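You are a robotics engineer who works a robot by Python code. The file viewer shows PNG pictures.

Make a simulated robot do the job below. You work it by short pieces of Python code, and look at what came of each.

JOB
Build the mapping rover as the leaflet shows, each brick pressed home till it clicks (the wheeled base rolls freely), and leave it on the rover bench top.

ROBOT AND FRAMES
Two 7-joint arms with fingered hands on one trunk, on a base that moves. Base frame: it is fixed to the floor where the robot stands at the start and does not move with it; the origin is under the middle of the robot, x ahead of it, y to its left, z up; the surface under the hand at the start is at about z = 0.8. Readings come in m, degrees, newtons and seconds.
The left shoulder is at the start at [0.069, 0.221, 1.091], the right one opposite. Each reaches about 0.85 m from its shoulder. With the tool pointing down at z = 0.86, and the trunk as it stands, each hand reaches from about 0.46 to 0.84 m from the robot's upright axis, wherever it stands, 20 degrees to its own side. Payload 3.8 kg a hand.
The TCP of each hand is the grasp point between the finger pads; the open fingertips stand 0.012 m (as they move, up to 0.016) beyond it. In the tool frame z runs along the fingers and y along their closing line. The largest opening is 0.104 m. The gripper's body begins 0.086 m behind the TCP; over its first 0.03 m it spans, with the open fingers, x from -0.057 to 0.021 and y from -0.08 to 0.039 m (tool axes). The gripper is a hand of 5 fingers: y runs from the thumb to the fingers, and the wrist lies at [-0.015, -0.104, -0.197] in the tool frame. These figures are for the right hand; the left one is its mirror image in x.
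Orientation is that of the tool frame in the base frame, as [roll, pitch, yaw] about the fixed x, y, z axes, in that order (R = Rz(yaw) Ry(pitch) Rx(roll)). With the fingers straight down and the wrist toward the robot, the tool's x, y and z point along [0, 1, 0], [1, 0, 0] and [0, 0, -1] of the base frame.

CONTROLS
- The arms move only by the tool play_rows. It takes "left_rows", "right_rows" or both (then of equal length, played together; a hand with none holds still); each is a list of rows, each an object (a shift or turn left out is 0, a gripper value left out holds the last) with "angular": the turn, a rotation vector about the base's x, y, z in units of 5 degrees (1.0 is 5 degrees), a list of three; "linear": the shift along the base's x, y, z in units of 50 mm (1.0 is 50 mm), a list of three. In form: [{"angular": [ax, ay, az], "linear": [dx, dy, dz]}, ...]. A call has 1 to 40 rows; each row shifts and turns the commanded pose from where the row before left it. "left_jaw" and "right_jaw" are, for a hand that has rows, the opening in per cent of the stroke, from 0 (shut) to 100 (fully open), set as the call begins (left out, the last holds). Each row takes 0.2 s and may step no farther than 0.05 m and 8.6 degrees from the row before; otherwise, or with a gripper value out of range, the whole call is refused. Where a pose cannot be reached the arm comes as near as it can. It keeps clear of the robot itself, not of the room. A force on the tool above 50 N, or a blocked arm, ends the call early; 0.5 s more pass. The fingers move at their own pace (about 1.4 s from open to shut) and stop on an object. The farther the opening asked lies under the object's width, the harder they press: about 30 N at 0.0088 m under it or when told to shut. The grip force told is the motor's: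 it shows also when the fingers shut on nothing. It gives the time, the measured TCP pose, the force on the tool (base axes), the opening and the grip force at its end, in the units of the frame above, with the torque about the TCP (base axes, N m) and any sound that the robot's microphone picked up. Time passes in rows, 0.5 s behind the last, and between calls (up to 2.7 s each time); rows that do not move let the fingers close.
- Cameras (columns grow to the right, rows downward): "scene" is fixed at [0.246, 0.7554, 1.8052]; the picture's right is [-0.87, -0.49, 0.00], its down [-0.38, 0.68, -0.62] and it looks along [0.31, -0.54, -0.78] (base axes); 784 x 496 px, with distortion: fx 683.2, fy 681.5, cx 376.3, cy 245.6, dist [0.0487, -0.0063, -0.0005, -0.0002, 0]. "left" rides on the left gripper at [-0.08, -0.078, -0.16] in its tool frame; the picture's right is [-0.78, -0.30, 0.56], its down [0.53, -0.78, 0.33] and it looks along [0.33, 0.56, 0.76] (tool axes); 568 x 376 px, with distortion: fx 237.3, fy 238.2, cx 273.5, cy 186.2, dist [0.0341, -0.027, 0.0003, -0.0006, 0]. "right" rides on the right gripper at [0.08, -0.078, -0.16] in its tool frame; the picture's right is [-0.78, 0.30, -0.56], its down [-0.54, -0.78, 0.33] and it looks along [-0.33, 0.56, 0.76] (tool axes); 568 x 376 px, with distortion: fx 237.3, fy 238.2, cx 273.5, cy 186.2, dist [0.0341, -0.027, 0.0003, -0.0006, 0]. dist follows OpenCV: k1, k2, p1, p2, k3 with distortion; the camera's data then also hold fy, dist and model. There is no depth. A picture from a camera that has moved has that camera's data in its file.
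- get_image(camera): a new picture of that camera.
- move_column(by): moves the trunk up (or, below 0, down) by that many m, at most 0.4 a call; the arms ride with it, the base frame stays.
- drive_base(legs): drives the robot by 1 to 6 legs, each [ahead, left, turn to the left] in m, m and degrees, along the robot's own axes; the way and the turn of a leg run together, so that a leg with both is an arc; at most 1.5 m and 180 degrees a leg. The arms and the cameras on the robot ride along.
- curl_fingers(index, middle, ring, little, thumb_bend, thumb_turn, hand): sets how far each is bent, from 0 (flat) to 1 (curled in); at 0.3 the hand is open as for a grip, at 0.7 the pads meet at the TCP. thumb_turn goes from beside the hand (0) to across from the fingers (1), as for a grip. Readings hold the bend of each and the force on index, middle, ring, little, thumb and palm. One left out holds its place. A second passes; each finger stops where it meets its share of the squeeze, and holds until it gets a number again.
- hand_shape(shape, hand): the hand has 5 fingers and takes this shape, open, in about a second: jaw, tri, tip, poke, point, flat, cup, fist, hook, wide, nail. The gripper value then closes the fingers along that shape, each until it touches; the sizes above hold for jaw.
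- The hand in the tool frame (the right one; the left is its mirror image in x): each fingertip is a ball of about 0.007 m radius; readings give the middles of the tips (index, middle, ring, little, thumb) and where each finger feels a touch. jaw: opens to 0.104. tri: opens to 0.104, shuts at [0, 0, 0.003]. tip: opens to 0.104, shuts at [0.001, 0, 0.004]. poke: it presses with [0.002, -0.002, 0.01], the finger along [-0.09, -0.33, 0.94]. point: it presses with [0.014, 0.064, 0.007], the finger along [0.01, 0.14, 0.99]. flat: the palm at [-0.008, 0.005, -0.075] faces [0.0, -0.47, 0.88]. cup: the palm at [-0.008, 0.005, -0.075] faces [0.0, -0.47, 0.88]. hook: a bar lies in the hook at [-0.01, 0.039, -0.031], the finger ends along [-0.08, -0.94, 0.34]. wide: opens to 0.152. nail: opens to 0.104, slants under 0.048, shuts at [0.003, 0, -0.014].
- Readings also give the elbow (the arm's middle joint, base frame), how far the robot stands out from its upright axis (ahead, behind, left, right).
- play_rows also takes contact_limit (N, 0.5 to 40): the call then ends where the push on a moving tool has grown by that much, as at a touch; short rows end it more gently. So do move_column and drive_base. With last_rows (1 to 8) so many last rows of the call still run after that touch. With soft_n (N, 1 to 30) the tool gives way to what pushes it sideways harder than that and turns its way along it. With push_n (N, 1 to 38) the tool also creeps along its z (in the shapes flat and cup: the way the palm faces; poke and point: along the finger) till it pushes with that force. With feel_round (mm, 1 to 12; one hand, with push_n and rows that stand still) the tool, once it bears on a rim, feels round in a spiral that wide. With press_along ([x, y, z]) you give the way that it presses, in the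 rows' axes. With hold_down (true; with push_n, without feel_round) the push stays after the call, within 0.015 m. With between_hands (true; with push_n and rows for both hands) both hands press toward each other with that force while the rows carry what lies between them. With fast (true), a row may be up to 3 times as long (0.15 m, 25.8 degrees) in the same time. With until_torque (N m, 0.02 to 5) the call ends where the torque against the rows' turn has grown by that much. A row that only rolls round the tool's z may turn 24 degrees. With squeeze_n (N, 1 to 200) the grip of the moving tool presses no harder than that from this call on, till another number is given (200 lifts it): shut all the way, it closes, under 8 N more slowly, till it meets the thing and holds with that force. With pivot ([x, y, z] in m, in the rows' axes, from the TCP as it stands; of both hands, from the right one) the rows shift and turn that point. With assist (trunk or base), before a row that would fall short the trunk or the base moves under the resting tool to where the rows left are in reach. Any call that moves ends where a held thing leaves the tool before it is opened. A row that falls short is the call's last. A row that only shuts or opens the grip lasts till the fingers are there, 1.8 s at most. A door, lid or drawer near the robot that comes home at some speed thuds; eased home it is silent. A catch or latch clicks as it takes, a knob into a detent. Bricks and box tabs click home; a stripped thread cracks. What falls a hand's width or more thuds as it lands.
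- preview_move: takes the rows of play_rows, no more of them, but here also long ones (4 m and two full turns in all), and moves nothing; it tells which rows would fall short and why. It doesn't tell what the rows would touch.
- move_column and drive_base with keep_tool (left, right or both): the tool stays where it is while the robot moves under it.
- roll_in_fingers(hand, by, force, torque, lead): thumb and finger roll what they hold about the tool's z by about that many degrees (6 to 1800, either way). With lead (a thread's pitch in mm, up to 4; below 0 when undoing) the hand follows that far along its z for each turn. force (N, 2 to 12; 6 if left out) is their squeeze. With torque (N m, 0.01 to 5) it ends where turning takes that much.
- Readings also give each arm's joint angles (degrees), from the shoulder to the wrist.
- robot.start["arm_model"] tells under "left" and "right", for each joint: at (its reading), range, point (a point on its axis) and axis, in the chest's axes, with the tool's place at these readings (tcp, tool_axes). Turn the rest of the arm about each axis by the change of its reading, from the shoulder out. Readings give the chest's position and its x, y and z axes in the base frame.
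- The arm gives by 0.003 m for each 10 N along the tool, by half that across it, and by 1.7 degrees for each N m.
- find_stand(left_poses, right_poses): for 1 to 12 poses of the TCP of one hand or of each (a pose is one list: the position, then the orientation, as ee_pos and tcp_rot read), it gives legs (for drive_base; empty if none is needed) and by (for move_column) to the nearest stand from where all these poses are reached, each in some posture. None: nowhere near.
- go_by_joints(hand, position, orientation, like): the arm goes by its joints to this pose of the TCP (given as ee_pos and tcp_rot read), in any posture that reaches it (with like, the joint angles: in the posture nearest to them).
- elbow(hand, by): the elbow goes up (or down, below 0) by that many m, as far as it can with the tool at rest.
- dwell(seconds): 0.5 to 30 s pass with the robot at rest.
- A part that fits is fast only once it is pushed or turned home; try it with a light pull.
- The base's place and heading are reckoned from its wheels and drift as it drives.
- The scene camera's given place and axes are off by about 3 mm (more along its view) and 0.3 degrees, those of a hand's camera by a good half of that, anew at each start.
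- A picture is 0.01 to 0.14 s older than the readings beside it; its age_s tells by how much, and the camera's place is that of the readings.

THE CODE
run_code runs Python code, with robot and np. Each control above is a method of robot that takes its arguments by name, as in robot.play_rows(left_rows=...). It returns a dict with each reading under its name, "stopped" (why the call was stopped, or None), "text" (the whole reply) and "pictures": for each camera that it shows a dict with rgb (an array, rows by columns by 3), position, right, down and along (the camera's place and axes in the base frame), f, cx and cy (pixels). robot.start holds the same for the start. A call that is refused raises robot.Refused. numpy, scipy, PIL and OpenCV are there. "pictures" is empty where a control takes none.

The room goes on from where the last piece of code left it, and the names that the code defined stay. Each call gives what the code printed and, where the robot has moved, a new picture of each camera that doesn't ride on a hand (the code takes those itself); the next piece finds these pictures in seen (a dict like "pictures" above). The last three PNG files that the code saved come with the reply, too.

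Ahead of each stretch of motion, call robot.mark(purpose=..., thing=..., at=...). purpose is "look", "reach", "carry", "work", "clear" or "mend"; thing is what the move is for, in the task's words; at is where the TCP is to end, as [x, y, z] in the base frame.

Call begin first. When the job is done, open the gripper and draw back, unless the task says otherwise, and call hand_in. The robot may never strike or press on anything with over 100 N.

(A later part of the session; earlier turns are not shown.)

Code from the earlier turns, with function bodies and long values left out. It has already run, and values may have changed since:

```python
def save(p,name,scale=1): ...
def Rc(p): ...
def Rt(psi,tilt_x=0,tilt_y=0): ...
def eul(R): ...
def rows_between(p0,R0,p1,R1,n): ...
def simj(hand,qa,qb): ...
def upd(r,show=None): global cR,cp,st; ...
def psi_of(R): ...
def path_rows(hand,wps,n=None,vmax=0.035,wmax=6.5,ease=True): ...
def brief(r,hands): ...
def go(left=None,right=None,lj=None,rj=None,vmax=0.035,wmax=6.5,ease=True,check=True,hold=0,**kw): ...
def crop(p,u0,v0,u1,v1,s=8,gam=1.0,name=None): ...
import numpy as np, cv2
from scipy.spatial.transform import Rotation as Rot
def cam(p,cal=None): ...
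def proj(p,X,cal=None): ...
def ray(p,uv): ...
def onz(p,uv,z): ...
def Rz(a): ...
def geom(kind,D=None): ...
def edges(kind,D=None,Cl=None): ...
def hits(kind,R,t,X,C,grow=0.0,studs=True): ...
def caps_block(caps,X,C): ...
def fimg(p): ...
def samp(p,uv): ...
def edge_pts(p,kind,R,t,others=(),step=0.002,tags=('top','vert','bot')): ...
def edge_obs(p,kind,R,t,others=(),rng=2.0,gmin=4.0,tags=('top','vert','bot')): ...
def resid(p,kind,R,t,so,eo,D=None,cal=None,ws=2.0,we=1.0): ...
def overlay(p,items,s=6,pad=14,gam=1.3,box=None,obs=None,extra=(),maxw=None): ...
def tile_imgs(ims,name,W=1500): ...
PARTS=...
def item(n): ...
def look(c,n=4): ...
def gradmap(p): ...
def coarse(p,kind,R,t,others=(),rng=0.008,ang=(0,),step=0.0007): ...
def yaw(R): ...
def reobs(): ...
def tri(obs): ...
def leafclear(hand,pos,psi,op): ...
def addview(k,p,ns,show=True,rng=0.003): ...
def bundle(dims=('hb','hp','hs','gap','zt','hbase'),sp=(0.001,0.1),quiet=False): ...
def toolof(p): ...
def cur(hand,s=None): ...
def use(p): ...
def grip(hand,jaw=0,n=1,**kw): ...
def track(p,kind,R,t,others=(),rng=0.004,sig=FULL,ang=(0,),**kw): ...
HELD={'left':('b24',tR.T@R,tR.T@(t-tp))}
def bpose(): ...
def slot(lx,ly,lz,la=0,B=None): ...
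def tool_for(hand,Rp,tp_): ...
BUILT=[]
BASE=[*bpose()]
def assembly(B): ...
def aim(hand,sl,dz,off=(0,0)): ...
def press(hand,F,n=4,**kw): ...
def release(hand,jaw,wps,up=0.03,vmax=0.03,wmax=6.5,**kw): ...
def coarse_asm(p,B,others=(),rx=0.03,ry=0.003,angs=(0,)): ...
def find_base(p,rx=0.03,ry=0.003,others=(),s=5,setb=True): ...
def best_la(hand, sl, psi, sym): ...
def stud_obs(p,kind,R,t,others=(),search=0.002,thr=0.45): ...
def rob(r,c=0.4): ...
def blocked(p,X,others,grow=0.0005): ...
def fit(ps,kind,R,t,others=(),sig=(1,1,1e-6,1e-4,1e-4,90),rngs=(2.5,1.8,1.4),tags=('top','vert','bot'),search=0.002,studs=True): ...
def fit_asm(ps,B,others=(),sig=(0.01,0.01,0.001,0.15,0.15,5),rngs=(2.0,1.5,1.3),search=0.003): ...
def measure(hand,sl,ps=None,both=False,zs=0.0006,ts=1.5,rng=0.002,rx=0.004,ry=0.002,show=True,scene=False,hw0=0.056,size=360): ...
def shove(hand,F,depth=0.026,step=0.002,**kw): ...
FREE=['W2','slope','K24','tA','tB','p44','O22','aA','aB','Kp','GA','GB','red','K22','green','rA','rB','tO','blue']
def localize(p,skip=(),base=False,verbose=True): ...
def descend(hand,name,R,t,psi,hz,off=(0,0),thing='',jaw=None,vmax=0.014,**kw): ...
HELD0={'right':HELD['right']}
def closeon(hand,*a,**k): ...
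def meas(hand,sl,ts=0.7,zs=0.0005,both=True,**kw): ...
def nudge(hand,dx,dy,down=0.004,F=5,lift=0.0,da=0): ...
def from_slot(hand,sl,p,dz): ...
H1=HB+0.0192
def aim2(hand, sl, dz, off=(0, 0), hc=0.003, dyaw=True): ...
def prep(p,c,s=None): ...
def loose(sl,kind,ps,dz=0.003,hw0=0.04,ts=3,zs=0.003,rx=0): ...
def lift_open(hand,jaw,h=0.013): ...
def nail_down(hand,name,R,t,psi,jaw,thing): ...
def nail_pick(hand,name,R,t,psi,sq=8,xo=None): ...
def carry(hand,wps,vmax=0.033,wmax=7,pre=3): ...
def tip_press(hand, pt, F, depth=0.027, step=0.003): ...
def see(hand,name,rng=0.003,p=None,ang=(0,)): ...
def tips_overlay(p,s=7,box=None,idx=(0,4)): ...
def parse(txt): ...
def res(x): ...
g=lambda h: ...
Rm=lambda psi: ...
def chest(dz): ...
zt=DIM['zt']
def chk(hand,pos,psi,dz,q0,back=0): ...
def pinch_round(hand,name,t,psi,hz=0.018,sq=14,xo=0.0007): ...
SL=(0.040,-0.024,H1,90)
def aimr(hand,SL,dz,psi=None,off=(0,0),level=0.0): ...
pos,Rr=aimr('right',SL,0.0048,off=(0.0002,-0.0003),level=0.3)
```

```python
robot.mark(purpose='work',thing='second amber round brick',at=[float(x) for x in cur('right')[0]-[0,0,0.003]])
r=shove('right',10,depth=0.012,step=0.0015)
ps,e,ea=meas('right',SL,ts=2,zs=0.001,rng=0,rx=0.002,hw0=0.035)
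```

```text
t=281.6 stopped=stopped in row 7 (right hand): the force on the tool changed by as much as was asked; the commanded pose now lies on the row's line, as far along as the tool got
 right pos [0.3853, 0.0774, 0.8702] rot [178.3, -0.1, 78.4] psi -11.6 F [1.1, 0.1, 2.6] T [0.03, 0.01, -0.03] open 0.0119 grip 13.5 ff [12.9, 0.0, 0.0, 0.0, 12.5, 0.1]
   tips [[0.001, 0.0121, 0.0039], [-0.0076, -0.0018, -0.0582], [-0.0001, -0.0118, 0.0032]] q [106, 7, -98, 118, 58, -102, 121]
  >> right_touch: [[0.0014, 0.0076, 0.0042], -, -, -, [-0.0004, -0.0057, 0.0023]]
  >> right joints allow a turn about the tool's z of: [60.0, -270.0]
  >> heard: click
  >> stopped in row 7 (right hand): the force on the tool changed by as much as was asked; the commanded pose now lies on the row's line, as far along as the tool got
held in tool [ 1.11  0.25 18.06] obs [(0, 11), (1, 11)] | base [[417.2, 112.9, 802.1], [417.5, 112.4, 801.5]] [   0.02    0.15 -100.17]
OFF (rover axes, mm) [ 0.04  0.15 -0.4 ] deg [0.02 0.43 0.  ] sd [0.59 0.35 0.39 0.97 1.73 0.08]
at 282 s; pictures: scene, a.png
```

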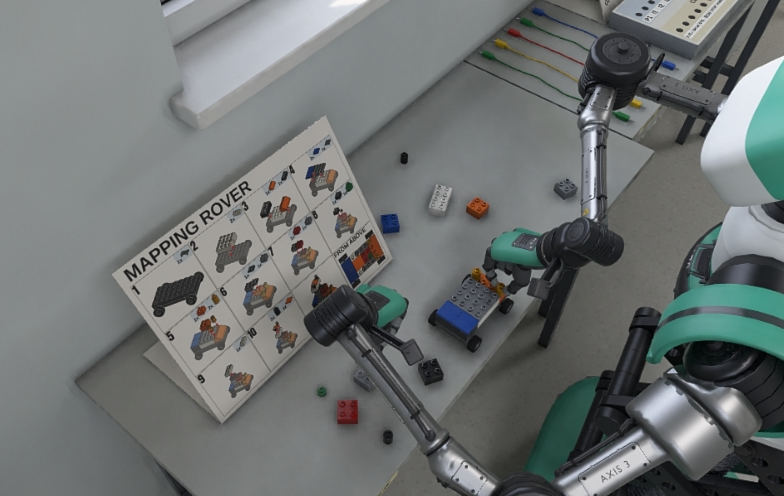

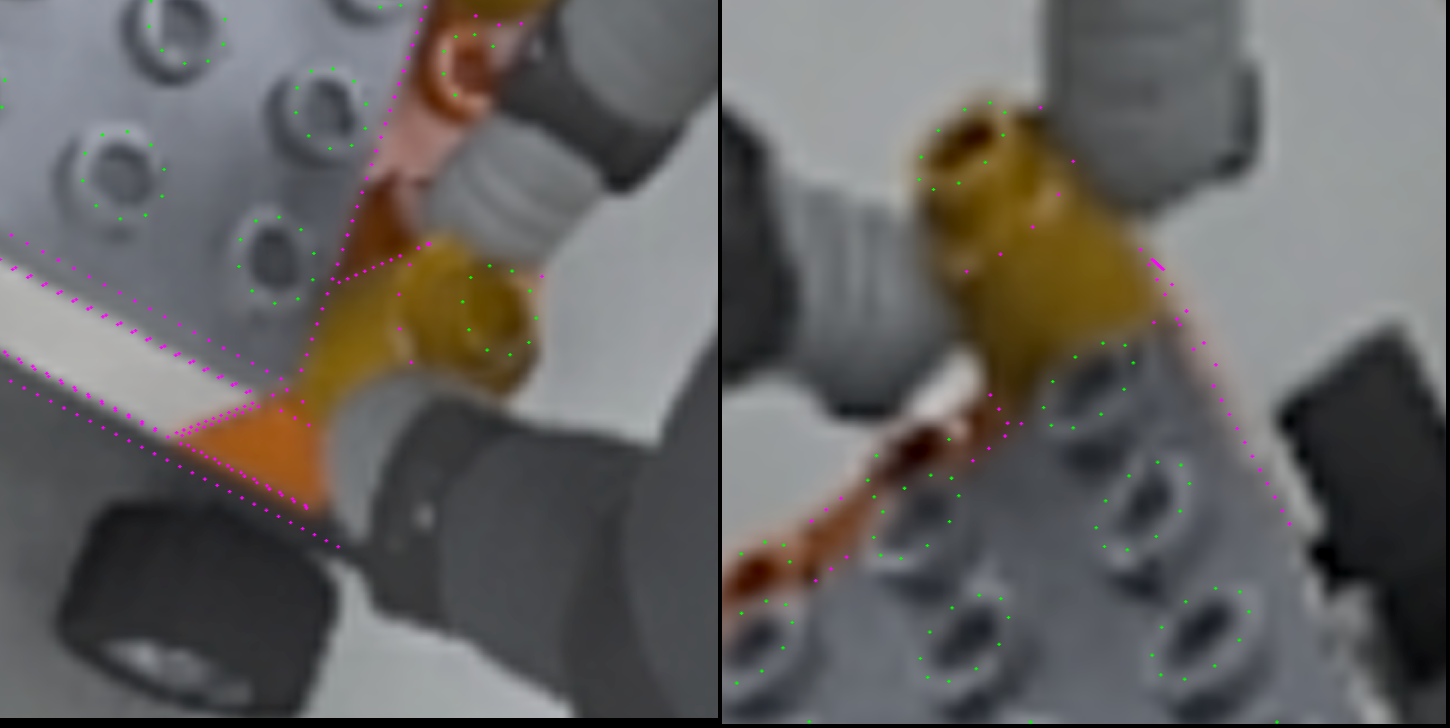

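```python
BUILT.append(('aB','r11',0.040,-0.024,H1,0)); HELD.pop('right',None)
tB=np.array([PARTS['O22'][1],PARTS['O22'][2],zt]); psi=PARTS['O22'][3]; psi=(psi+45)%90-45; print(psi)
robot.mark(purpose='reach',thing='orange 2x2 brick',at=[float(tB[0]),float(tB[1]),zt+0.0185])
wps=[(np.array([0.42,0.01,0.905]),Rt(-12)),(tB+[-0.012,0.022,0.068],Rt(psi)),(tB+[0,0,0.043],Rt(psi))]
r=release('right',32,wps[:1],up=0.026,vmax=0.03) if False else None
c0,R0=cur('right')
rows=[{'linear':[0,0,0]}]+path_rows('right',[(c0+[0,0,0.014],R0),(c0+[0.003,-0.004,0.03],R0)]+wps,vmax=0.03)
print(robot.preview_move(right_rows=rows)['text'][:200])
r=robot.play_rows(right_rows=rows,right_jaw=48); upd(r); brief(r,['right'])
p,R,t,im=see('right','O22',rng=0.004); print(t,yaw(R))
save(p,'r.png',2); tile_imgs([im],'o.png')
```

```text
-12.956735102938907
every row is in reach
right fingertips at the last pose, as now bent (base frame): [[0.519, -0.117, 0.84], [0.504, -0.123, 0.902], [0.497, -0.139, 0.909], [0.494, -0.151, 0.915], [0.495, -0.113, 0.841
t=286.0 stopped=None
 right pos [0.5069, -0.1145, 0.8433] rot [-179.8, 0.1, 77.2] psi -12.8 F [0.5, 0.2, 0.6] T [0.01, -0.03, 0.03] open 0.0498 grip 0.0 ff [0.1, 0.0, 0.0, 0.1, 0.0, 0.0]
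   tips [[-0.0005, 0.0326, 0.0037], [-0.0088, -0.0042, -0.0472], [0.0004, -0.0329, 0.0035]] q [106, 46, -104, 121, 49, -80, 95]
  >> right joints allow a turn about the tool's z of: [90.0, -240.0]
loc ['W2', 'tO', 'blue'] [-0.47 -0.08 -0.86 -0.01  0.1   0.11] sd [0.34 0.34 0.34]
O22 shift [-0.2 -0.1] 0.1 (0.09, [4], [87]) in tool [ 0.4  1.9 41.4] psi -12.9
[ 0.50735689 -0.11556003  0.80191544] -12.813415267842492
at 286 s; pictures: scene, r.png, o.png
```

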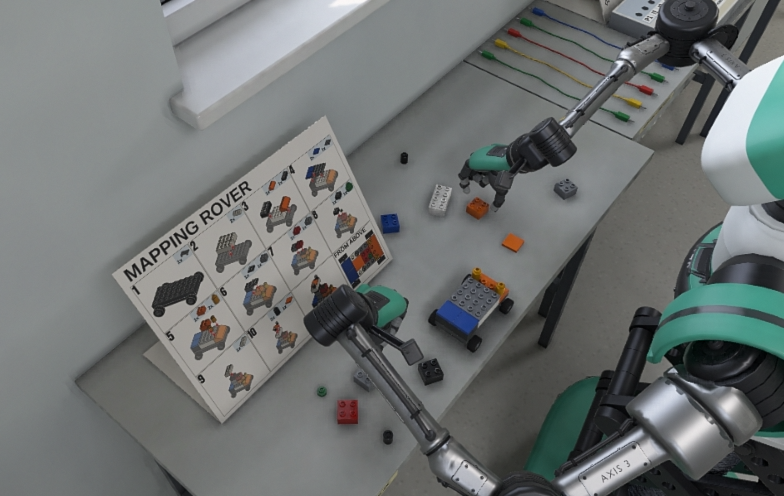

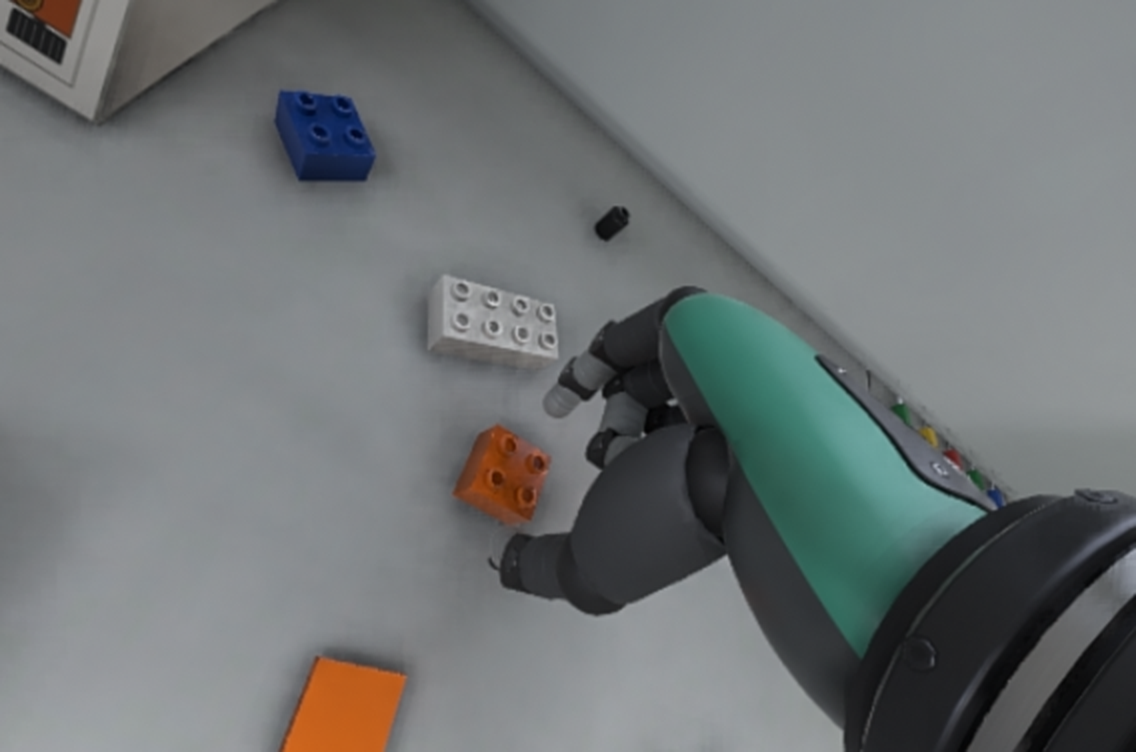

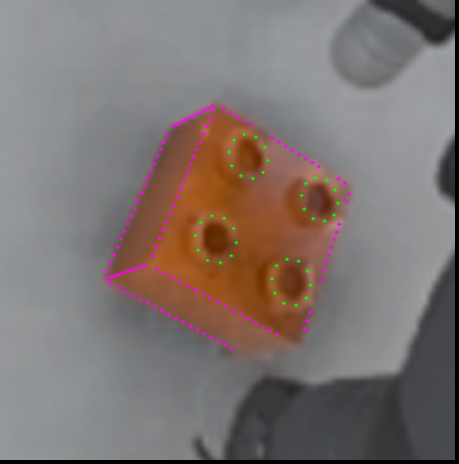

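```python
def pinch_brick(hand,name,R,t,psi,hz=0.0185,sq=200,xo=0.0007):
    Rg=Rt(psi); sx=1 if hand=='right' else -1
    tg=t+np.array([0,0,hz])-Rg@np.array([sx*xo,0.0005,0])
    r=go(**{hand:[(tg+[0,0,0.008],Rg),(tg,Rg)]},vmax=0.008)
    p,R,t,im=see(hand,name,rng=0.001)
    Pt,Rl=toolof(p); e=Rl.T@(t-Pt)
    if abs(e[0]-sx*xo)>0.003 or abs(e[1]-0.0005)>0.004 or abs(e[2]-hz)>0.002:
        print('recentre',e)
        tg=t+np.array([0,0,hz])-Rg@np.array([sx*xo,0.0005,0])
        r=go(**{hand:[(tg,Rg)]},vmax=0.004)
        p,R,t,im=see(hand,name,rng=0.001)
    r=grip(hand,0,1,squeeze_n=sq)
    p=look(hand); localize(p,skip=(name,))
    k=PARTS[name][0]
    o=track(p,k,R,t,rng=0.003,sig=(0.003,0.003,0.0005,2,2,4),ang=(-2,0,2))
    Pt,Rl=toolof(p); R2,t2=o[0],o[1]
    print('held',np.round(Rl.T@(t2-Pt)*1000,1),np.round(eul(o[0]),1),o[-1])
    HELD[hand]=(k,Rl.T@R2,Rl.T@(t2-Pt)); HELD0[hand]=HELD[hand]; use(p)
    if name in FREE: FREE.remove(name)
    tile_imgs([im,overlay(p,[(k,R2,t2)],s=8)],'o.png')
    return p
p=pinch_brick('right','O22',R,t,yaw(R))
```

```text
t=287.4 stopped=None
 right pos [0.5079, -0.1148, 0.8209] rot [179.9, -0.5, 77.1] psi -12.9 F [0.1, 0.0, -0.2] T [-0.03, -0.01, 0.03] open 0.0498 grip 0.0 ff [0.0, 0.0, 0.1, 0.0, 0.0, 0.0]
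   tips [[-0.0005, 0.0326, 0.0037], [-0.0088, -0.0042, -0.0472], [0.0004, -0.0329, 0.0035]] q [103, 46, -105, 120, 46, -78, 96]
  >> right joints allow a turn about the tool's z of: [90.0, -240.0]
loc ['W2', 'blue'] [-0.32 -0.02 -0.38 -0.07  0.08  0.04] sd [0.3  0.4  0.34]
O22 shift [ 0.1 -0.2] 0.2 (0.08, [4], [73]) in tool [ 0.5 -0.6 19. ] psi -12.8
t=289.1 stopped=None
 right pos [0.508, -0.1148, 0.8211] rot [179.9, -0.5, 77.1] psi -12.9 F [-0.3, 0.8, 0.7] T [-0.01, -0.02, 0.01] open 0.0212 grip 30.3 ff [28.2, 0.1, 0.1, 0.0, 28.3, 0.1]
   tips [[0.0003, 0.0178, 0.0043], [-0.0091, -0.0031, -0.0514], [0.0005, -0.0207, 0.0038]] q [103, 46, -105, 120, 46, -78, 96]
  >> left_mean force: [0.0, 0.08, 0.28]
  >> right_mean force: [-0.1, -0.08, 0.06]
  >> right_touch: [[0.0002, 0.0149, 0.0042], -, -, -, [0.0002, -0.017, 0.0034]]
  >> right joints allow a turn about the tool's z of: [90.0, -240.0]
loc ['W2', 'blue'] [-0.37 -0.09 -0.5  -0.03  0.07  0.03] sd [0.31 0.4  0.34]
held [ 0.5 -1.2 19. ] [  0.2   0.8 -13.2] (0.07, [3], [57])
at 289 s; pictures: scene, o.png
```

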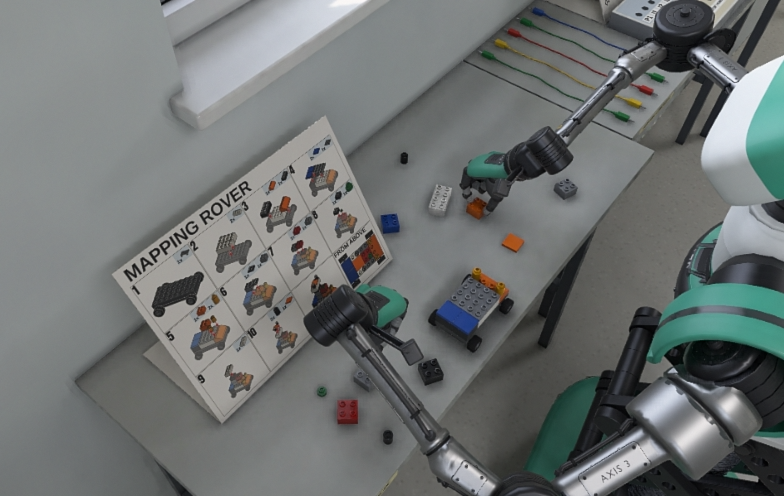

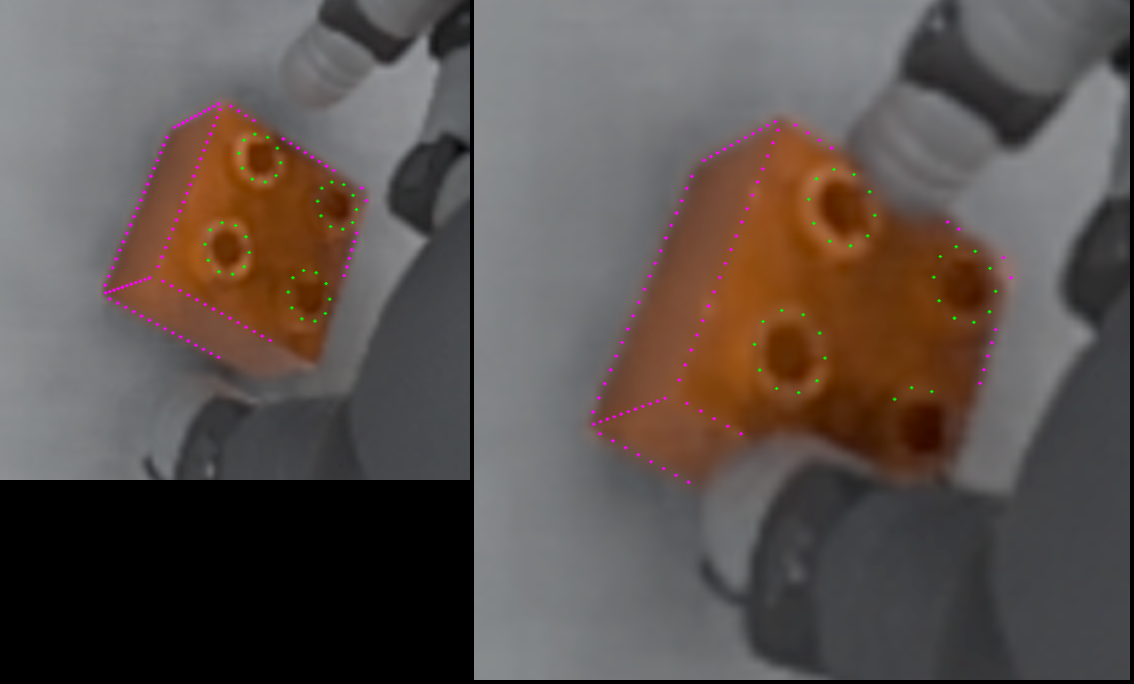

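```python
H2=H1+0.0064
def pick_la(hand,lx,ly,lz,psi):
    best=min((0,90,180,270),key=lambda la:abs((psi_of(aim(hand,(lx,ly,lz,la),0.01)[1])-psi+180)%360-180))
    return (lx,ly,lz,best)
SL=pick_la('right',0.016,0,H2,-10)
pos,Rr=aim('right',SL,0.011); print(SL,pos,psi_of(Rr),eul(Rr))
robot.mark(purpose='carry',thing='orange 2x2 brick',at=[float(x) for x in pos-[0,0,0.011]])
c0,R0=cur('right')
wps=[(c0+[0,0.002,0.025],R0),(c0+[-0.02,0.05,0.075],Rr),(pos+[0.018,-0.045,0.026],Rr),(pos+[0.001,-0.002,0.014],Rr),(pos,Rr)]
r=go(right=wps,vmax=0.03)
ps,e,ea=meas('right',SL,ts=3,zs=0.0006,rng=0,rx=0.003,hw0=0.04)
```

```text
(0.016, 0, 0.0576, 90) [0.41518947 0.09617261 0.88967296] -9.827271131813022 [179.33400663  -0.39267868  80.17729345]
t=292.1 stopped=None
 right pos [0.4148, 0.0976, 0.8888] rot [179.1, -0.5, 80.5] psi -9.5 F [0.3, -0.6, -0.3] T [0.03, -0.01, 0.02] open 0.0211 grip 30.6 ff [28.5, 0.0, 0.0, 0.0, 28.4, 0.1]
   tips [[0.0003, 0.0178, 0.0043], [-0.0092, -0.0024, -0.0592], [0.0005, -0.0207, 0.0038]] q [108, 6, -96, 112, 60, -98, 114]
  >> right_touch: [[-0.0001, 0.0148, 0.0041], -, -, -, [-0.0005, -0.0172, 0.0032]]
  >> right joints allow a turn about the tool's z of: [90.0, -260.0]
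held in tool [-0.01 -1.45 19.  ] obs [(3, 50), (2, 41)] | base [[417.2, 112.1, 802.0], [417.6, 111.3, 801.2]] [  -0.1     0.14 -100.2 ]
OFF (rover axes, mm) [-0.43 -1.12  9.91] deg [ 0.1  -1.07 -0.65] sd [0.22 0.23 0.22 0.6  0.54 0.43]
at 292 s; pictures: scene, a.png
```

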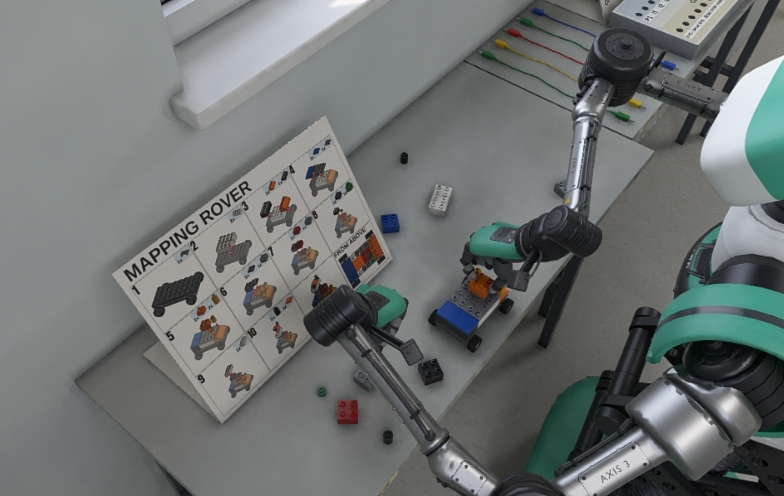

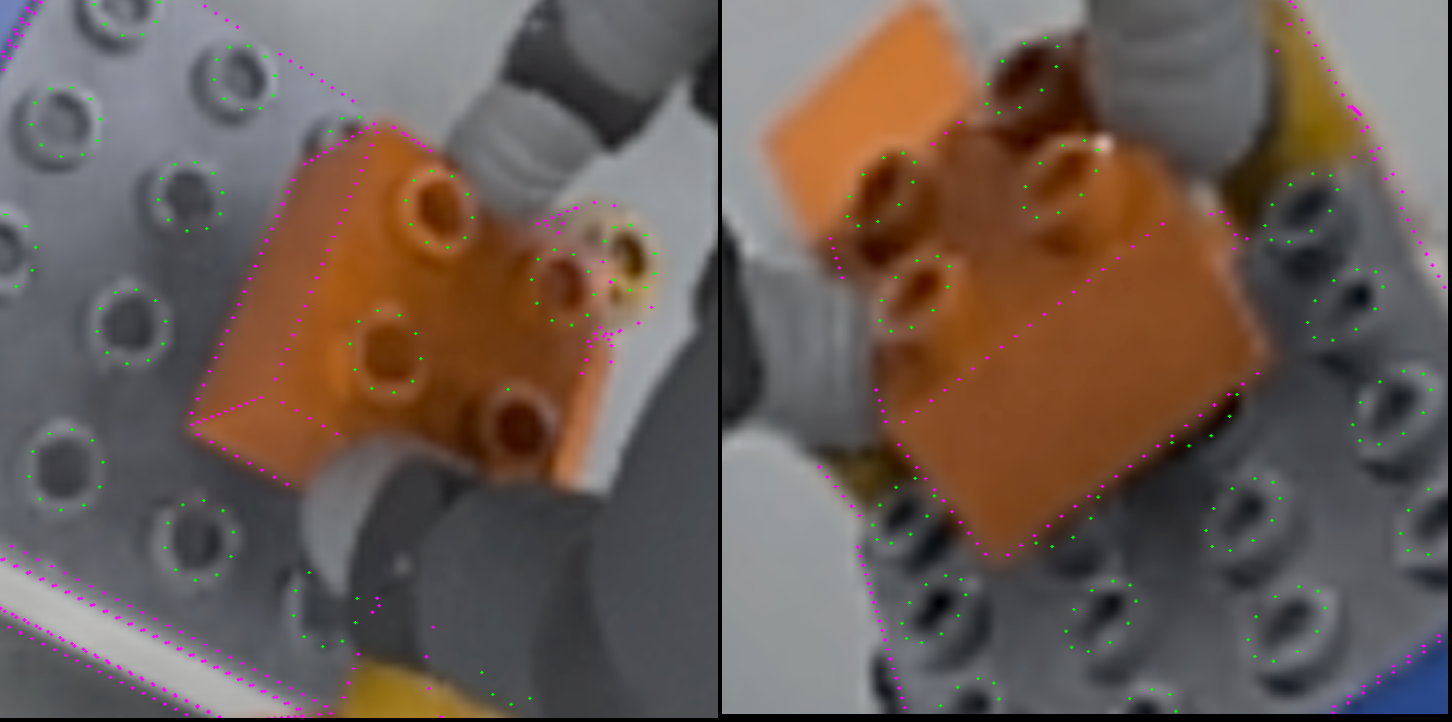

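```python
def seat(hand,SL,off=(0,0),hw0=0.04,keep=False,F=3,dz=0.0055,both=True,ts=1.5):
    pos,Rr=(aim2 if keep else aim)(hand,SL,dz,off=off)
    r=go(**{hand:[(pos,Rr)]},vmax=0.003,wmax=2)
    ps,e,ea=meas(hand,SL,ts=ts,zs=0.0006,rng=0,rx=0.001,hw0=hw0,both=both)
    print('e',e)
    ee=np.array(e[:2],float)
    if np.abs(ee).max()>0.1: ee=ee/1000
    if np.abs(ee).max()>0.0016:
        pos,Rr=(aim2 if keep else aim)(hand,SL,dz-0.0006,off=(off[0]+0.15*ee[0],off[1]+0.15*ee[1]))
        r=go(**{hand:[(pos,Rr)]},vmax=0.003,wmax=2)
        ps,e,ea=meas(hand,SL,ts=ts,zs=0.0006,rng=0,rx=0.001,hw0=hw0,both=both)
        ee=np.array(e[:2],float)
        if np.abs(ee).max()>0.1: ee=ee/1000
    r=nudge(hand,float(-0.75*ee[0]),float(-0.75*ee[1]),down=0.005,F=F)
    return meas(hand,SL,ts=ts,zs=0.0006,rng=0,rx=0.002,hw0=hw0,both=both)
print(e)
ps,e,ea=seat('right',SL)
```

```text
[-0.0004297  -0.0011236   0.00991438]
t=293.0 stopped=None
 right pos [0.4148, 0.0956, 0.885] rot [179.5, -1.3, 80.9] psi -9.1 F [-0.2, 0.3, 0.2] T [-0.02, 0.0, -0.03] open 0.0211 grip 29.4 ff [28.4, 0.1, 0.1, 0.0, 28.3, 0.1]
   tips [[0.0003, 0.0178, 0.0043], [-0.0092, -0.0024, -0.0592], [0.0005, -0.0207, 0.0038]] q [109, 7, -97, 112, 60, -96, 115]
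  >> right_touch: [[0.0008, 0.0143, 0.0035], -, -, -, [-0.0004, -0.017, 0.0028]]
  >> right joints allow a turn about the tool's z of: [90.0, -260.0]
held in tool [ 0.24 -1.42 18.73] obs [(3, 61), (4, 40)] | base [[417.1, 112.5, 802.8], [417.7, 111.6, 801.3]] [  -0.01    0.07 -100.17]
OFF (rover axes, mm) [ 0.38 -0.35  6.13] deg [-0.19  0.6   0.66] sd [0.21 0.21 0.2  0.52 0.48 0.44]
e [ 0.00037762 -0.00035059  0.00613029]
t=294.9 stopped=stopped in row 5 (right hand): the force on the tool changed by as much as was asked; the commanded pose now lies on the row's line, as far along as the tool got
 right pos [0.4153, 0.0959, 0.881] rot [179.5, -1.3, 80.9] psi -9.1 F [-1.1, 0.5, 1.7] T [-0.02, 0.02, 0.03] open 0.0212 grip 30.1 ff [28.5, 0.0, 0.0, 0.0, 28.9, 0.0]
   tips [[0.0003, 0.0178, 0.0043], [-0.0092, -0.0024, -0.0592], [0.0005, -0.0207, 0.0038]] q [109, 7, -97, 112, 59, -96, 115]
  >> right_touch: [[-0.0005, 0.0154, 0.0041], -, -, -, [0.0002, -0.0169, 0.0032]]
  >> right joints allow a turn about the tool's z of: [70.0, -260.0]
  >> stopped in row 5 (right hand): the force on the tool changed by as much as was asked; the commanded pose now lies on the row's line, as far along as the tool got
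held in tool [ 0.28 -1.27 18.69] obs [(3, 54), (4, 39)] | base [[417.2, 112.8, 802.3], [417.8, 111.8, 801.2]] [  -0.02    0.14 -100.25]
OFF (rover axes, mm) [1.2  0.1  3.85] deg [0.33 0.63 0.72] sd [0.22 0.2  0.2  0.5  0.46 0.43]
at 295 s; pictures: scene, a.png
```

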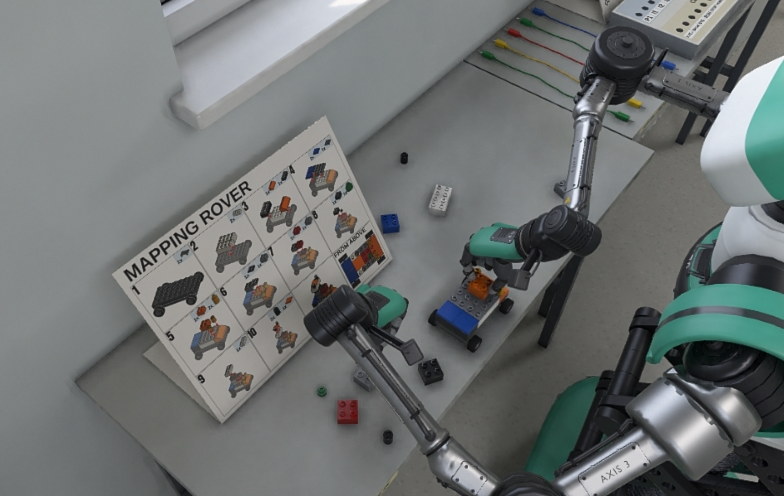

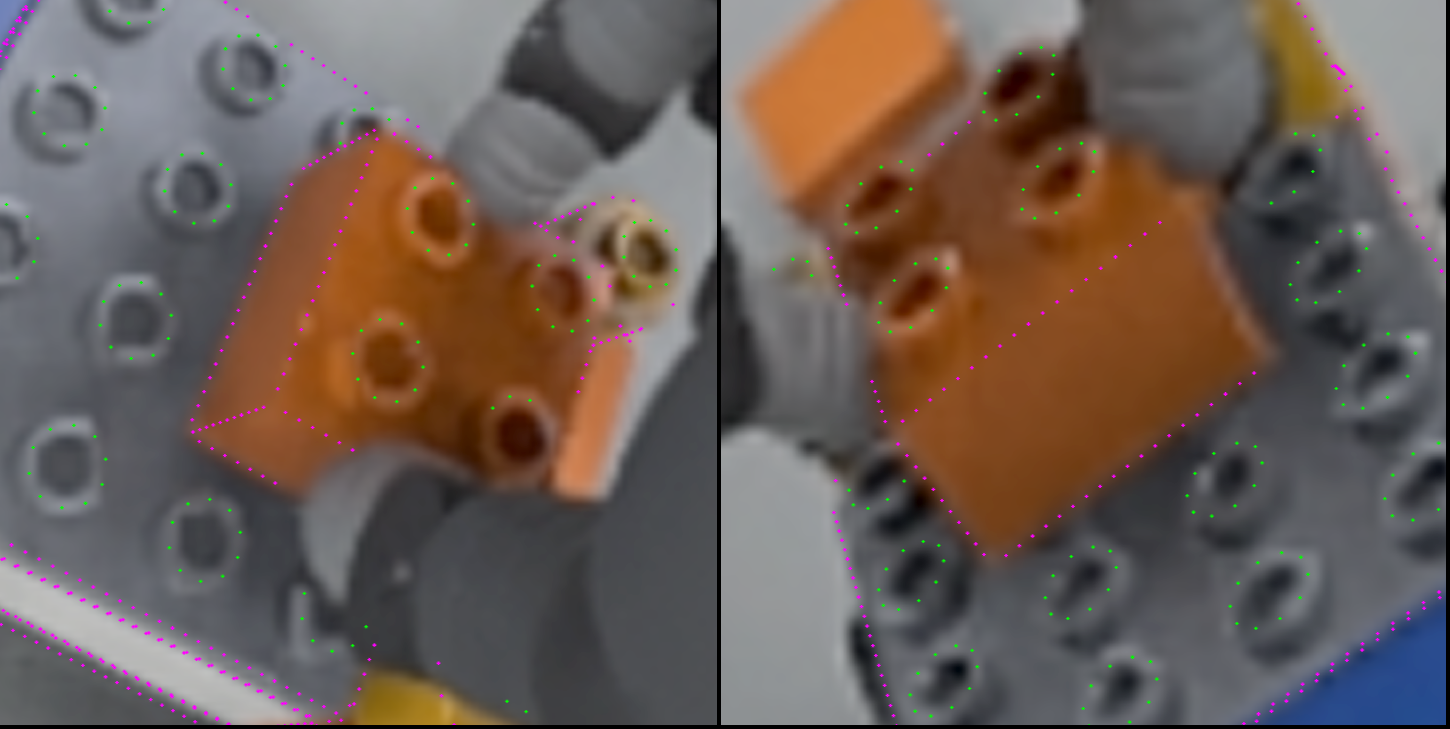

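```python
r=nudge('right',-0.0012,0,down=0.005,F=3,lift=0.0015)
ps,e,ea=meas('right',SL,ts=1.5,zs=0.0006,rng=0,rx=0.002,hw0=0.04)
```

```text
t=296.6 stopped=stopped in row 6 (right hand): the force on the tool changed by as much as was asked; the commanded pose now lies on the row's line, as far along as the tool got
 right pos [0.4153, 0.0978, 0.8825] rot [179.5, -1.3, 80.9] psi -9.1 F [-0.3, 0.5, 1.9] T [-0.02, 0.01, -0.02] open 0.0212 grip 30.2 ff [28.7, 0.0, 0.0, 0.0, 29.1, 0.1]
   tips [[0.0003, 0.0178, 0.0043], [-0.0092, -0.0024, -0.0592], [0.0005, -0.0207, 0.0038]] q [108, 7, -97, 112, 59, -96, 114]
  >> right_touch: [[-0.0001, 0.0152, 0.0046], -, -, -, [-0.0004, -0.0176, 0.0032]]
  >> right joints allow a turn about the tool's z of: [90.0, -260.0]
  >> stopped in row 6 (right hand): the force on the tool changed by as much as was asked; the commanded pose now lies on the row's line, as far along as the tool got
held in tool [-0.13 -1.18 18.69] obs [(3, 59), (4, 40)] | base [[417.2, 113.1, 802.5], [417.8, 112.5, 801.5]] [  -0.09    0.24 -100.14]
OFF (rover axes, mm) [-0.26  0.72  3.8 ] deg [ 0.04 -0.58  1.19] sd [0.22 0.21 0.2  0.52 0.45 0.41]
at 297 s; pictures: scene, a.png
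```

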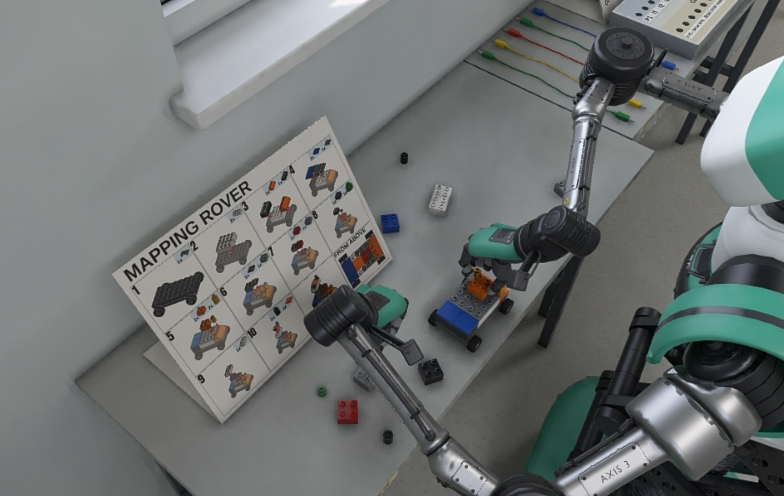

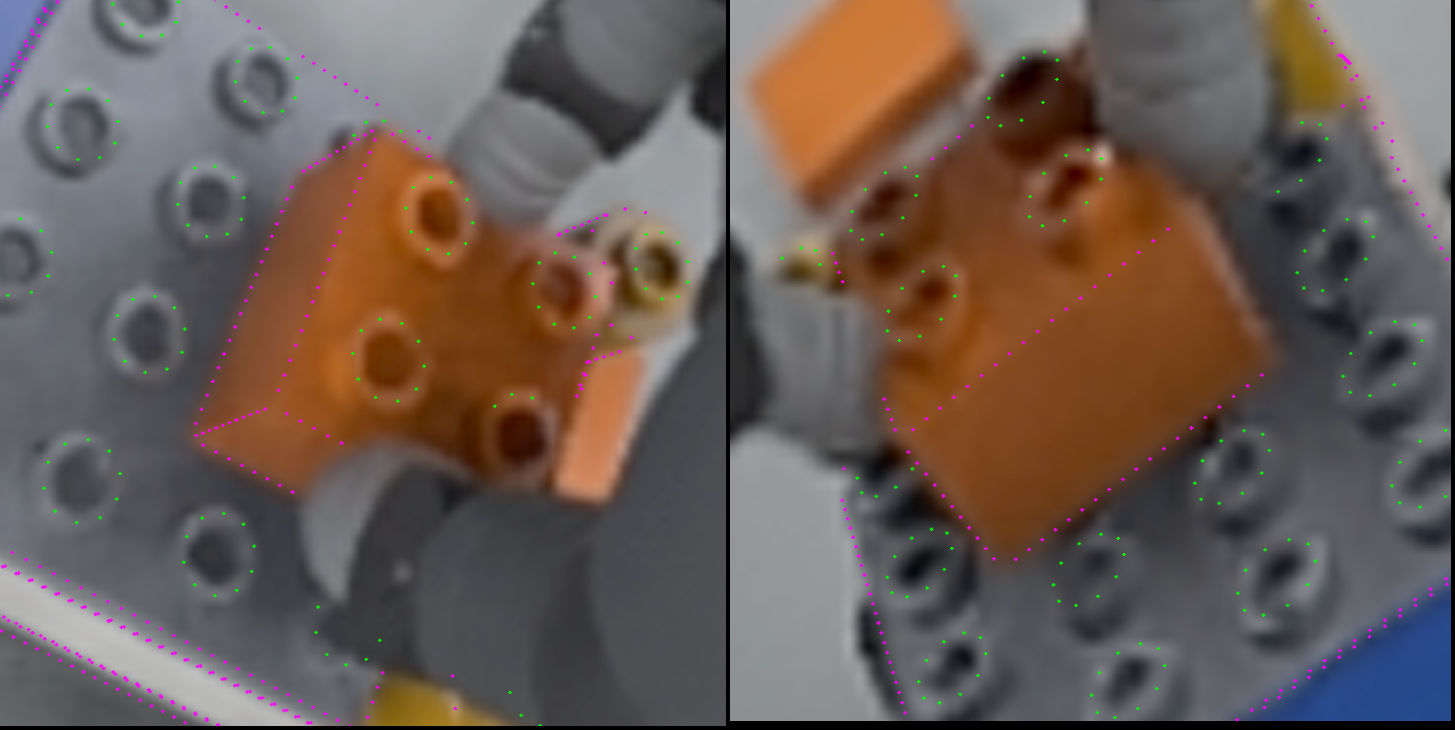

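```python
robot.mark(purpose='work',thing='orange 2x2 brick',at=[float(x) for x in cur('right')[0]-[0,0,0.004]])
r=nudge('right',0.0,-0.0009,down=0.006,F=8)
ps,e,ea=meas('right',SL,ts=1.5,zs=0.0006,rng=0,rx=0.002,hw0=0.04)
if e[2]<0.0034 and np.abs(e[:2]).max()<0.0008:
    r=shove('right',20,depth=0.02,step=0.002)
    ps,e,ea=meas('right',SL,ts=1.5,zs=0.001,rng=0,rx=0.003,hw0=0.04)
```

```text
t=298.7 stopped=stopped in row 6 (right hand): the force on the tool changed by as much as was asked; the commanded pose now lies on the row's line, as far along as the tool got
 right pos [0.4159, 0.0985, 0.8804] rot [179.5, -1.3, 80.9] psi -9.1 F [-0.1, -0.6, 2.3] T [0.0, 0.0, -0.01] open 0.0212 grip 30.0 ff [29.0, 0.0, 0.1, 0.0, 29.2, 0.0]
   tips [[0.0003, 0.0178, 0.0043], [-0.0092, -0.0024, -0.0592], [0.0005, -0.0207, 0.0038]] q [108, 7, -97, 112, 59, -96, 115]
  >> right_touch: [[-0.0004, 0.0147, 0.0046], -, -, -, [0.001, -0.0166, 0.0025]]
  >> right joints allow a turn about the tool's z of: [90.0, -260.0]
  >> stopped in row 6 (right hand): the force on the tool changed by as much as was asked; the commanded pose now lies on the row's line, as far along as the tool got
held in tool [ 0.29 -1.17 18.6 ] obs [(3, 56), (3, 46)] | base [[417.5, 114.0, 802.7], [418.1, 113.1, 801.4]] [ -0.07   0.27 -99.76]
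OFF (rover axes, mm) [-0.13 -0.06  2.48] deg [ 0.63  0.11 -0.65] sd [0.23 0.23 0.23 0.53 0.49 0.44]
t=300.9 stopped=stopped in row 9 (right hand): the force on the tool changed by as much as was asked; the commanded pose now lies on the row's line, as far along as the tool got
 right pos [0.4156, 0.0973, 0.8765] rot [179.0, -1.8, 80.8] psi -9.2 F [1.5, -0.2, 4.2] T [0.02, 0.0, 0.02] open 0.0217 grip 29.7 ff [29.6, 0.0, 0.0, 0.0, 28.9, 0.0]
   tips [[0.0001, 0.0186, 0.0042], [-0.0092, -0.0024, -0.0592], [0.0005, -0.0207, 0.0038]] q [108, 7, -98, 112, 58, -96, 115]
  >> right_touch: [[0.0001, 0.0148, 0.0042], -, -, -, [0.0, -0.016, 0.0028]]
  >> right joints allow a turn about the tool's z of: [70.0, -260.0]
  >> heard: click
  >> stopped in row 9 (right hand): the force on the tool changed by as much as was asked; the commanded pose now lies on the row's line, as far along as the tool got
held in tool [ 0.12 -0.99 17.95] obs [(3, 56), (4, 36)] | base [[417.5, 113.7, 802.7], [418.1, 113.2, 801.6]] [ -0.06   0.15 -99.73]
OFF (rover axes, mm) [-0.16 -0.06 -0.23] deg [ 0.19  0.26 -0.53] sd [0.24 0.24 0.22 0.56 0.5  0.42]
at 301 s; pictures: scene, a.png
```

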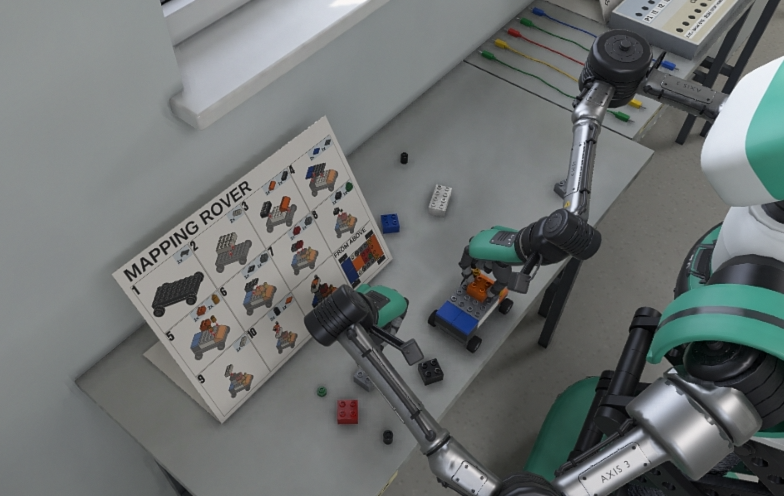

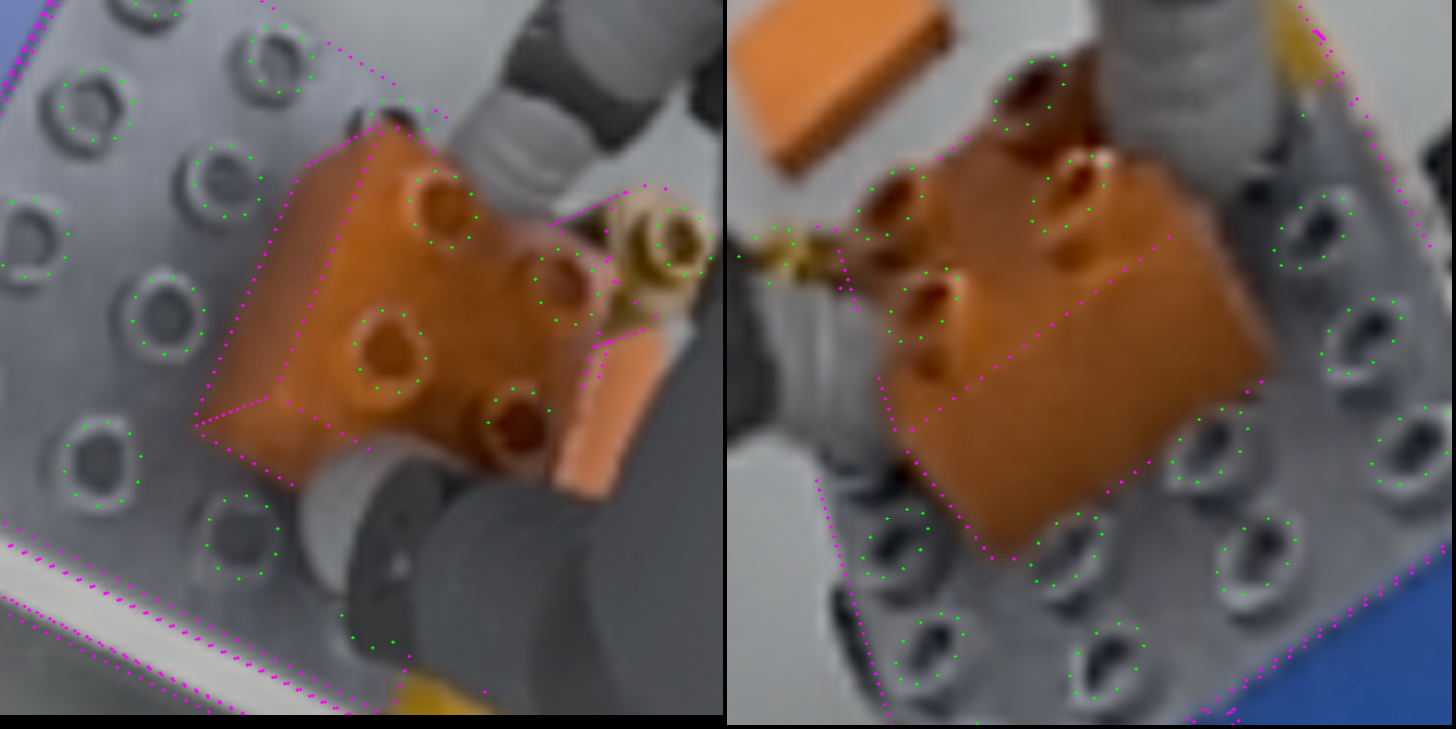

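```python
BUILT.append(('O22','b22',0.016,0,H2,0)); HELD.pop('right',None)
for n in ['Kp','GA','GB','red','K22','green','rA','W2','tO','rB']: print(n,PARTS[n])
tK=np.array([PARTS['Kp'][1],PARTS['Kp'][2],zt])
for psi in (PARTS['Kp'][3]-90,PARTS['Kp'][3]):
    print(psi,leafclear('left',tK+[0,0,-0.008],psi,0.044))
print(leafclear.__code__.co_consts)
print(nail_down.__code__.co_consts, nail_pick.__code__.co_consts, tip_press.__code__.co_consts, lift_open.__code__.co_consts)
```

```text
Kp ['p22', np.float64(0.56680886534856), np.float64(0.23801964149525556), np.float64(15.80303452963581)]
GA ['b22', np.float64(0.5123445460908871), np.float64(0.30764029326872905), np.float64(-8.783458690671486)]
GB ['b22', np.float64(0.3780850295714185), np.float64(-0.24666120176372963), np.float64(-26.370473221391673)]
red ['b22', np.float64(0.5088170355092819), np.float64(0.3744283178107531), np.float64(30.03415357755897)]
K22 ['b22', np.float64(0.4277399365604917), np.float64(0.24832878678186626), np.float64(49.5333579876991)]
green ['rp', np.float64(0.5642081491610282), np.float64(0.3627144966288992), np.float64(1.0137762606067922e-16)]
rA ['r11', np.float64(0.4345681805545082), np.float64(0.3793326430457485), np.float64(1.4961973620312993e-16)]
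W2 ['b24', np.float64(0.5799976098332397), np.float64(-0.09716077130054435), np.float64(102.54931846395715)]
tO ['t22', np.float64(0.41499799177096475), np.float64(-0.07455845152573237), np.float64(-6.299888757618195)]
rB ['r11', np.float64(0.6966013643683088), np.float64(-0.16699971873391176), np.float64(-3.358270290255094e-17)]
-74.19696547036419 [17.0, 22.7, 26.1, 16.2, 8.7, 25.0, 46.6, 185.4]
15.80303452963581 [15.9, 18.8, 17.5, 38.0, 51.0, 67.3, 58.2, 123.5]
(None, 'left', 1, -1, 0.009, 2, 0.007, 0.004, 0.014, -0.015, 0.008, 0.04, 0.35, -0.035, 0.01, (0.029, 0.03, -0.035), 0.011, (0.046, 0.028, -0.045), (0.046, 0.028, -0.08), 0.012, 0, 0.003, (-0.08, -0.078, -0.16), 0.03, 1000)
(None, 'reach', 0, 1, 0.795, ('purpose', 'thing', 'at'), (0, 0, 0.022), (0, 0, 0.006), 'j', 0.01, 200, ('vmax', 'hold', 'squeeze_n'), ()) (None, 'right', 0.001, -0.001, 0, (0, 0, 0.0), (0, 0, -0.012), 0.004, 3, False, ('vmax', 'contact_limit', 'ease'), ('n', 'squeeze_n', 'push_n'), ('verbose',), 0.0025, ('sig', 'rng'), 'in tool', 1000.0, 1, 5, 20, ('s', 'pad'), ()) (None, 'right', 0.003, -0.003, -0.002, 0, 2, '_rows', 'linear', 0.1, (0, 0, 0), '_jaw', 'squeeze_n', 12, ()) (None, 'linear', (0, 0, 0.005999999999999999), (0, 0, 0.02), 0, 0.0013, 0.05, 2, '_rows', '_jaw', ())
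at 301 s; pictures: none, as the robot has not moved
```

```python
tG=np.array([PARTS['GB'][1],PARTS['GB'][2],zt]); psiG=PARTS['GB'][3]+90; psiK=PARTS['Kp'][3]
robot.mark(purpose='reach',thing='black 2x2 plate (left hand) and grey 2x2 brick (right hand)',at=[float(tK[0]),float(tK[1]),zt-0.007])
c0,R0=cur('right')
wr=[(c0+[0,0,0.014],R0),(c0+[0.002,-0.004,0.032],R0),(np.array([0.44,0.0,0.915]),Rt(8)),(np.array([0.44,-0.13,0.895]),Rt(40)),(tG+[0.01,0.02,0.065],Rt(psiG)),(tG+[0,0,0.043],Rt(psiG))]
wl=[(np.array([0.525,0.258,0.875]),Rt(-45)),(tK+[-0.008,0.002,0.04],Rt(8)),(tK+[0,0,0.022],Rt(psiK))]
rr=path_rows('right',wr,vmax=0.032,wmax=7); 
rl=path_rows('left',wl,n=len(rr))
z=[{'linear':[0,0,0]}]
print(len(rr),len(rl),robot.preview_move(left_rows=z+rl,right_rows=z+rr)['text'][:300])
print(max(np.linalg.norm(x['angular'])*5 for x in rl))
```

```text
17 17 every row is in reach
left fingertips at the last pose, as now bent (base frame): [[0.572, 0.236, 0.836], [0.564, 0.246, 0.881], [0.556, 0.261, 0.888], [0.552, 0.273, 0.892], [0.561, 0.235, 0.838]]
right fingertips at the last pose, as now bent (base frame): [[0.387, -0.23, 0.838], [0.385, -0.252, 0
6.92373378226732
at 301 s; pictures: scene
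```

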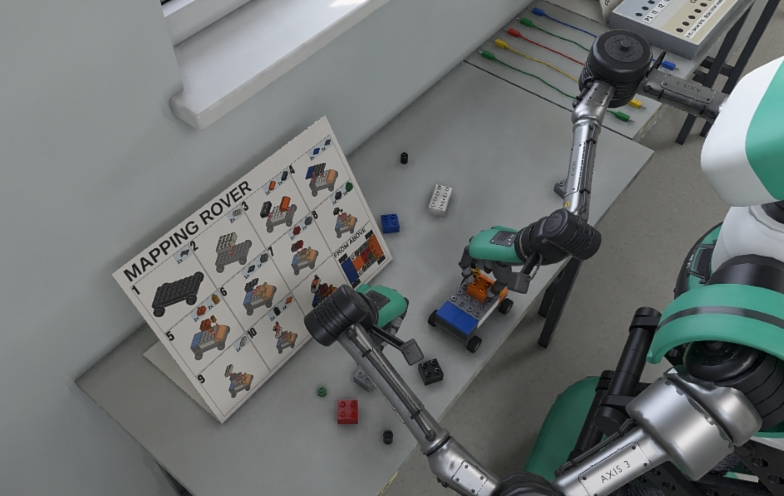

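```python
r=robot.play_rows(left_rows=z+rl,right_rows=z+rr,left_jaw=42,right_jaw=48,squeeze_n=200); upd(r); brief(r,['left','right'])
pG,RG,tG,im1=see('right','GB',rng=0.004); print(tG,yaw(RG))
pK,RK,tK,im2=see('left','Kp',rng=0.003); print(tK,yaw(RK))
save(pK,'l.png',2); tile_imgs([im1,im2],'o.png')
```

```text
t=306.5 stopped=None
 left pos [0.5671, 0.2381, 0.8213] rot [179.9, -0.1, 106.0] psi 16.0 F [-0.2, 0.5, 0.2] T [0.01, -0.03, 0.03] open 0.0426 grip 0.1 ff [0.0, 0.0, 0.0, 0.1, 0.0, 0.0]
   tips [[-0.0014, 0.0285, -0.0121], [0.0078, -0.0037, -0.0467], [-0.0007, -0.0299, -0.0145]] q [48, 46, -38, 111, 29, -87, 55]
 right pos [0.3764, -0.2486, 0.8413] rot [-179.7, 0.3, 153.9] psi 63.9 F [0.1, -0.4, -0.7] T [-0.02, 0.02, 0.05] open 0.049 grip 0.1 ff [0.1, 0.0, 0.0, 0.0, 0.0, 0.1]
   tips [[-0.0001, 0.0315, 0.0039], [-0.0089, -0.0044, -0.0474], [0.0007, -0.0335, 0.0034]] q [99, 96, -98, 132, 104, -50, -37]
  >> left joints allow a turn about the tool's z of: [210.0, -120.0]
  >> right joints allow a turn about the tool's z of: [30.0, -170.0]
loc ['W2', 'tO'] [ 0.21 -0.29 -0.06 -0.04 -0.05  0.  ] sd [0.49 0.57 0.59]
GB shift [-1.8 -3.2] -2.3 (0.12, [4], [62]) in tool [ 0.8 -0.9 39.8] psi 63.7
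[ 0.37623543 -0.24990562  0.80191544] -28.65762066740876
loc ['red'] [-0.24  0.52  0.66  0.1   0.02  0.  ] sd [0.49 0.68 0.6 ]
Kp shift [0.1 0.5] -0.6 (0.15, [3], [66]) in tool [ 0.8 -1.1 19.7] psi 16.0
[0.56692128 0.2385406  0.80191544] 15.231703886065125
at 307 s; pictures: scene, l.png, o.png
```

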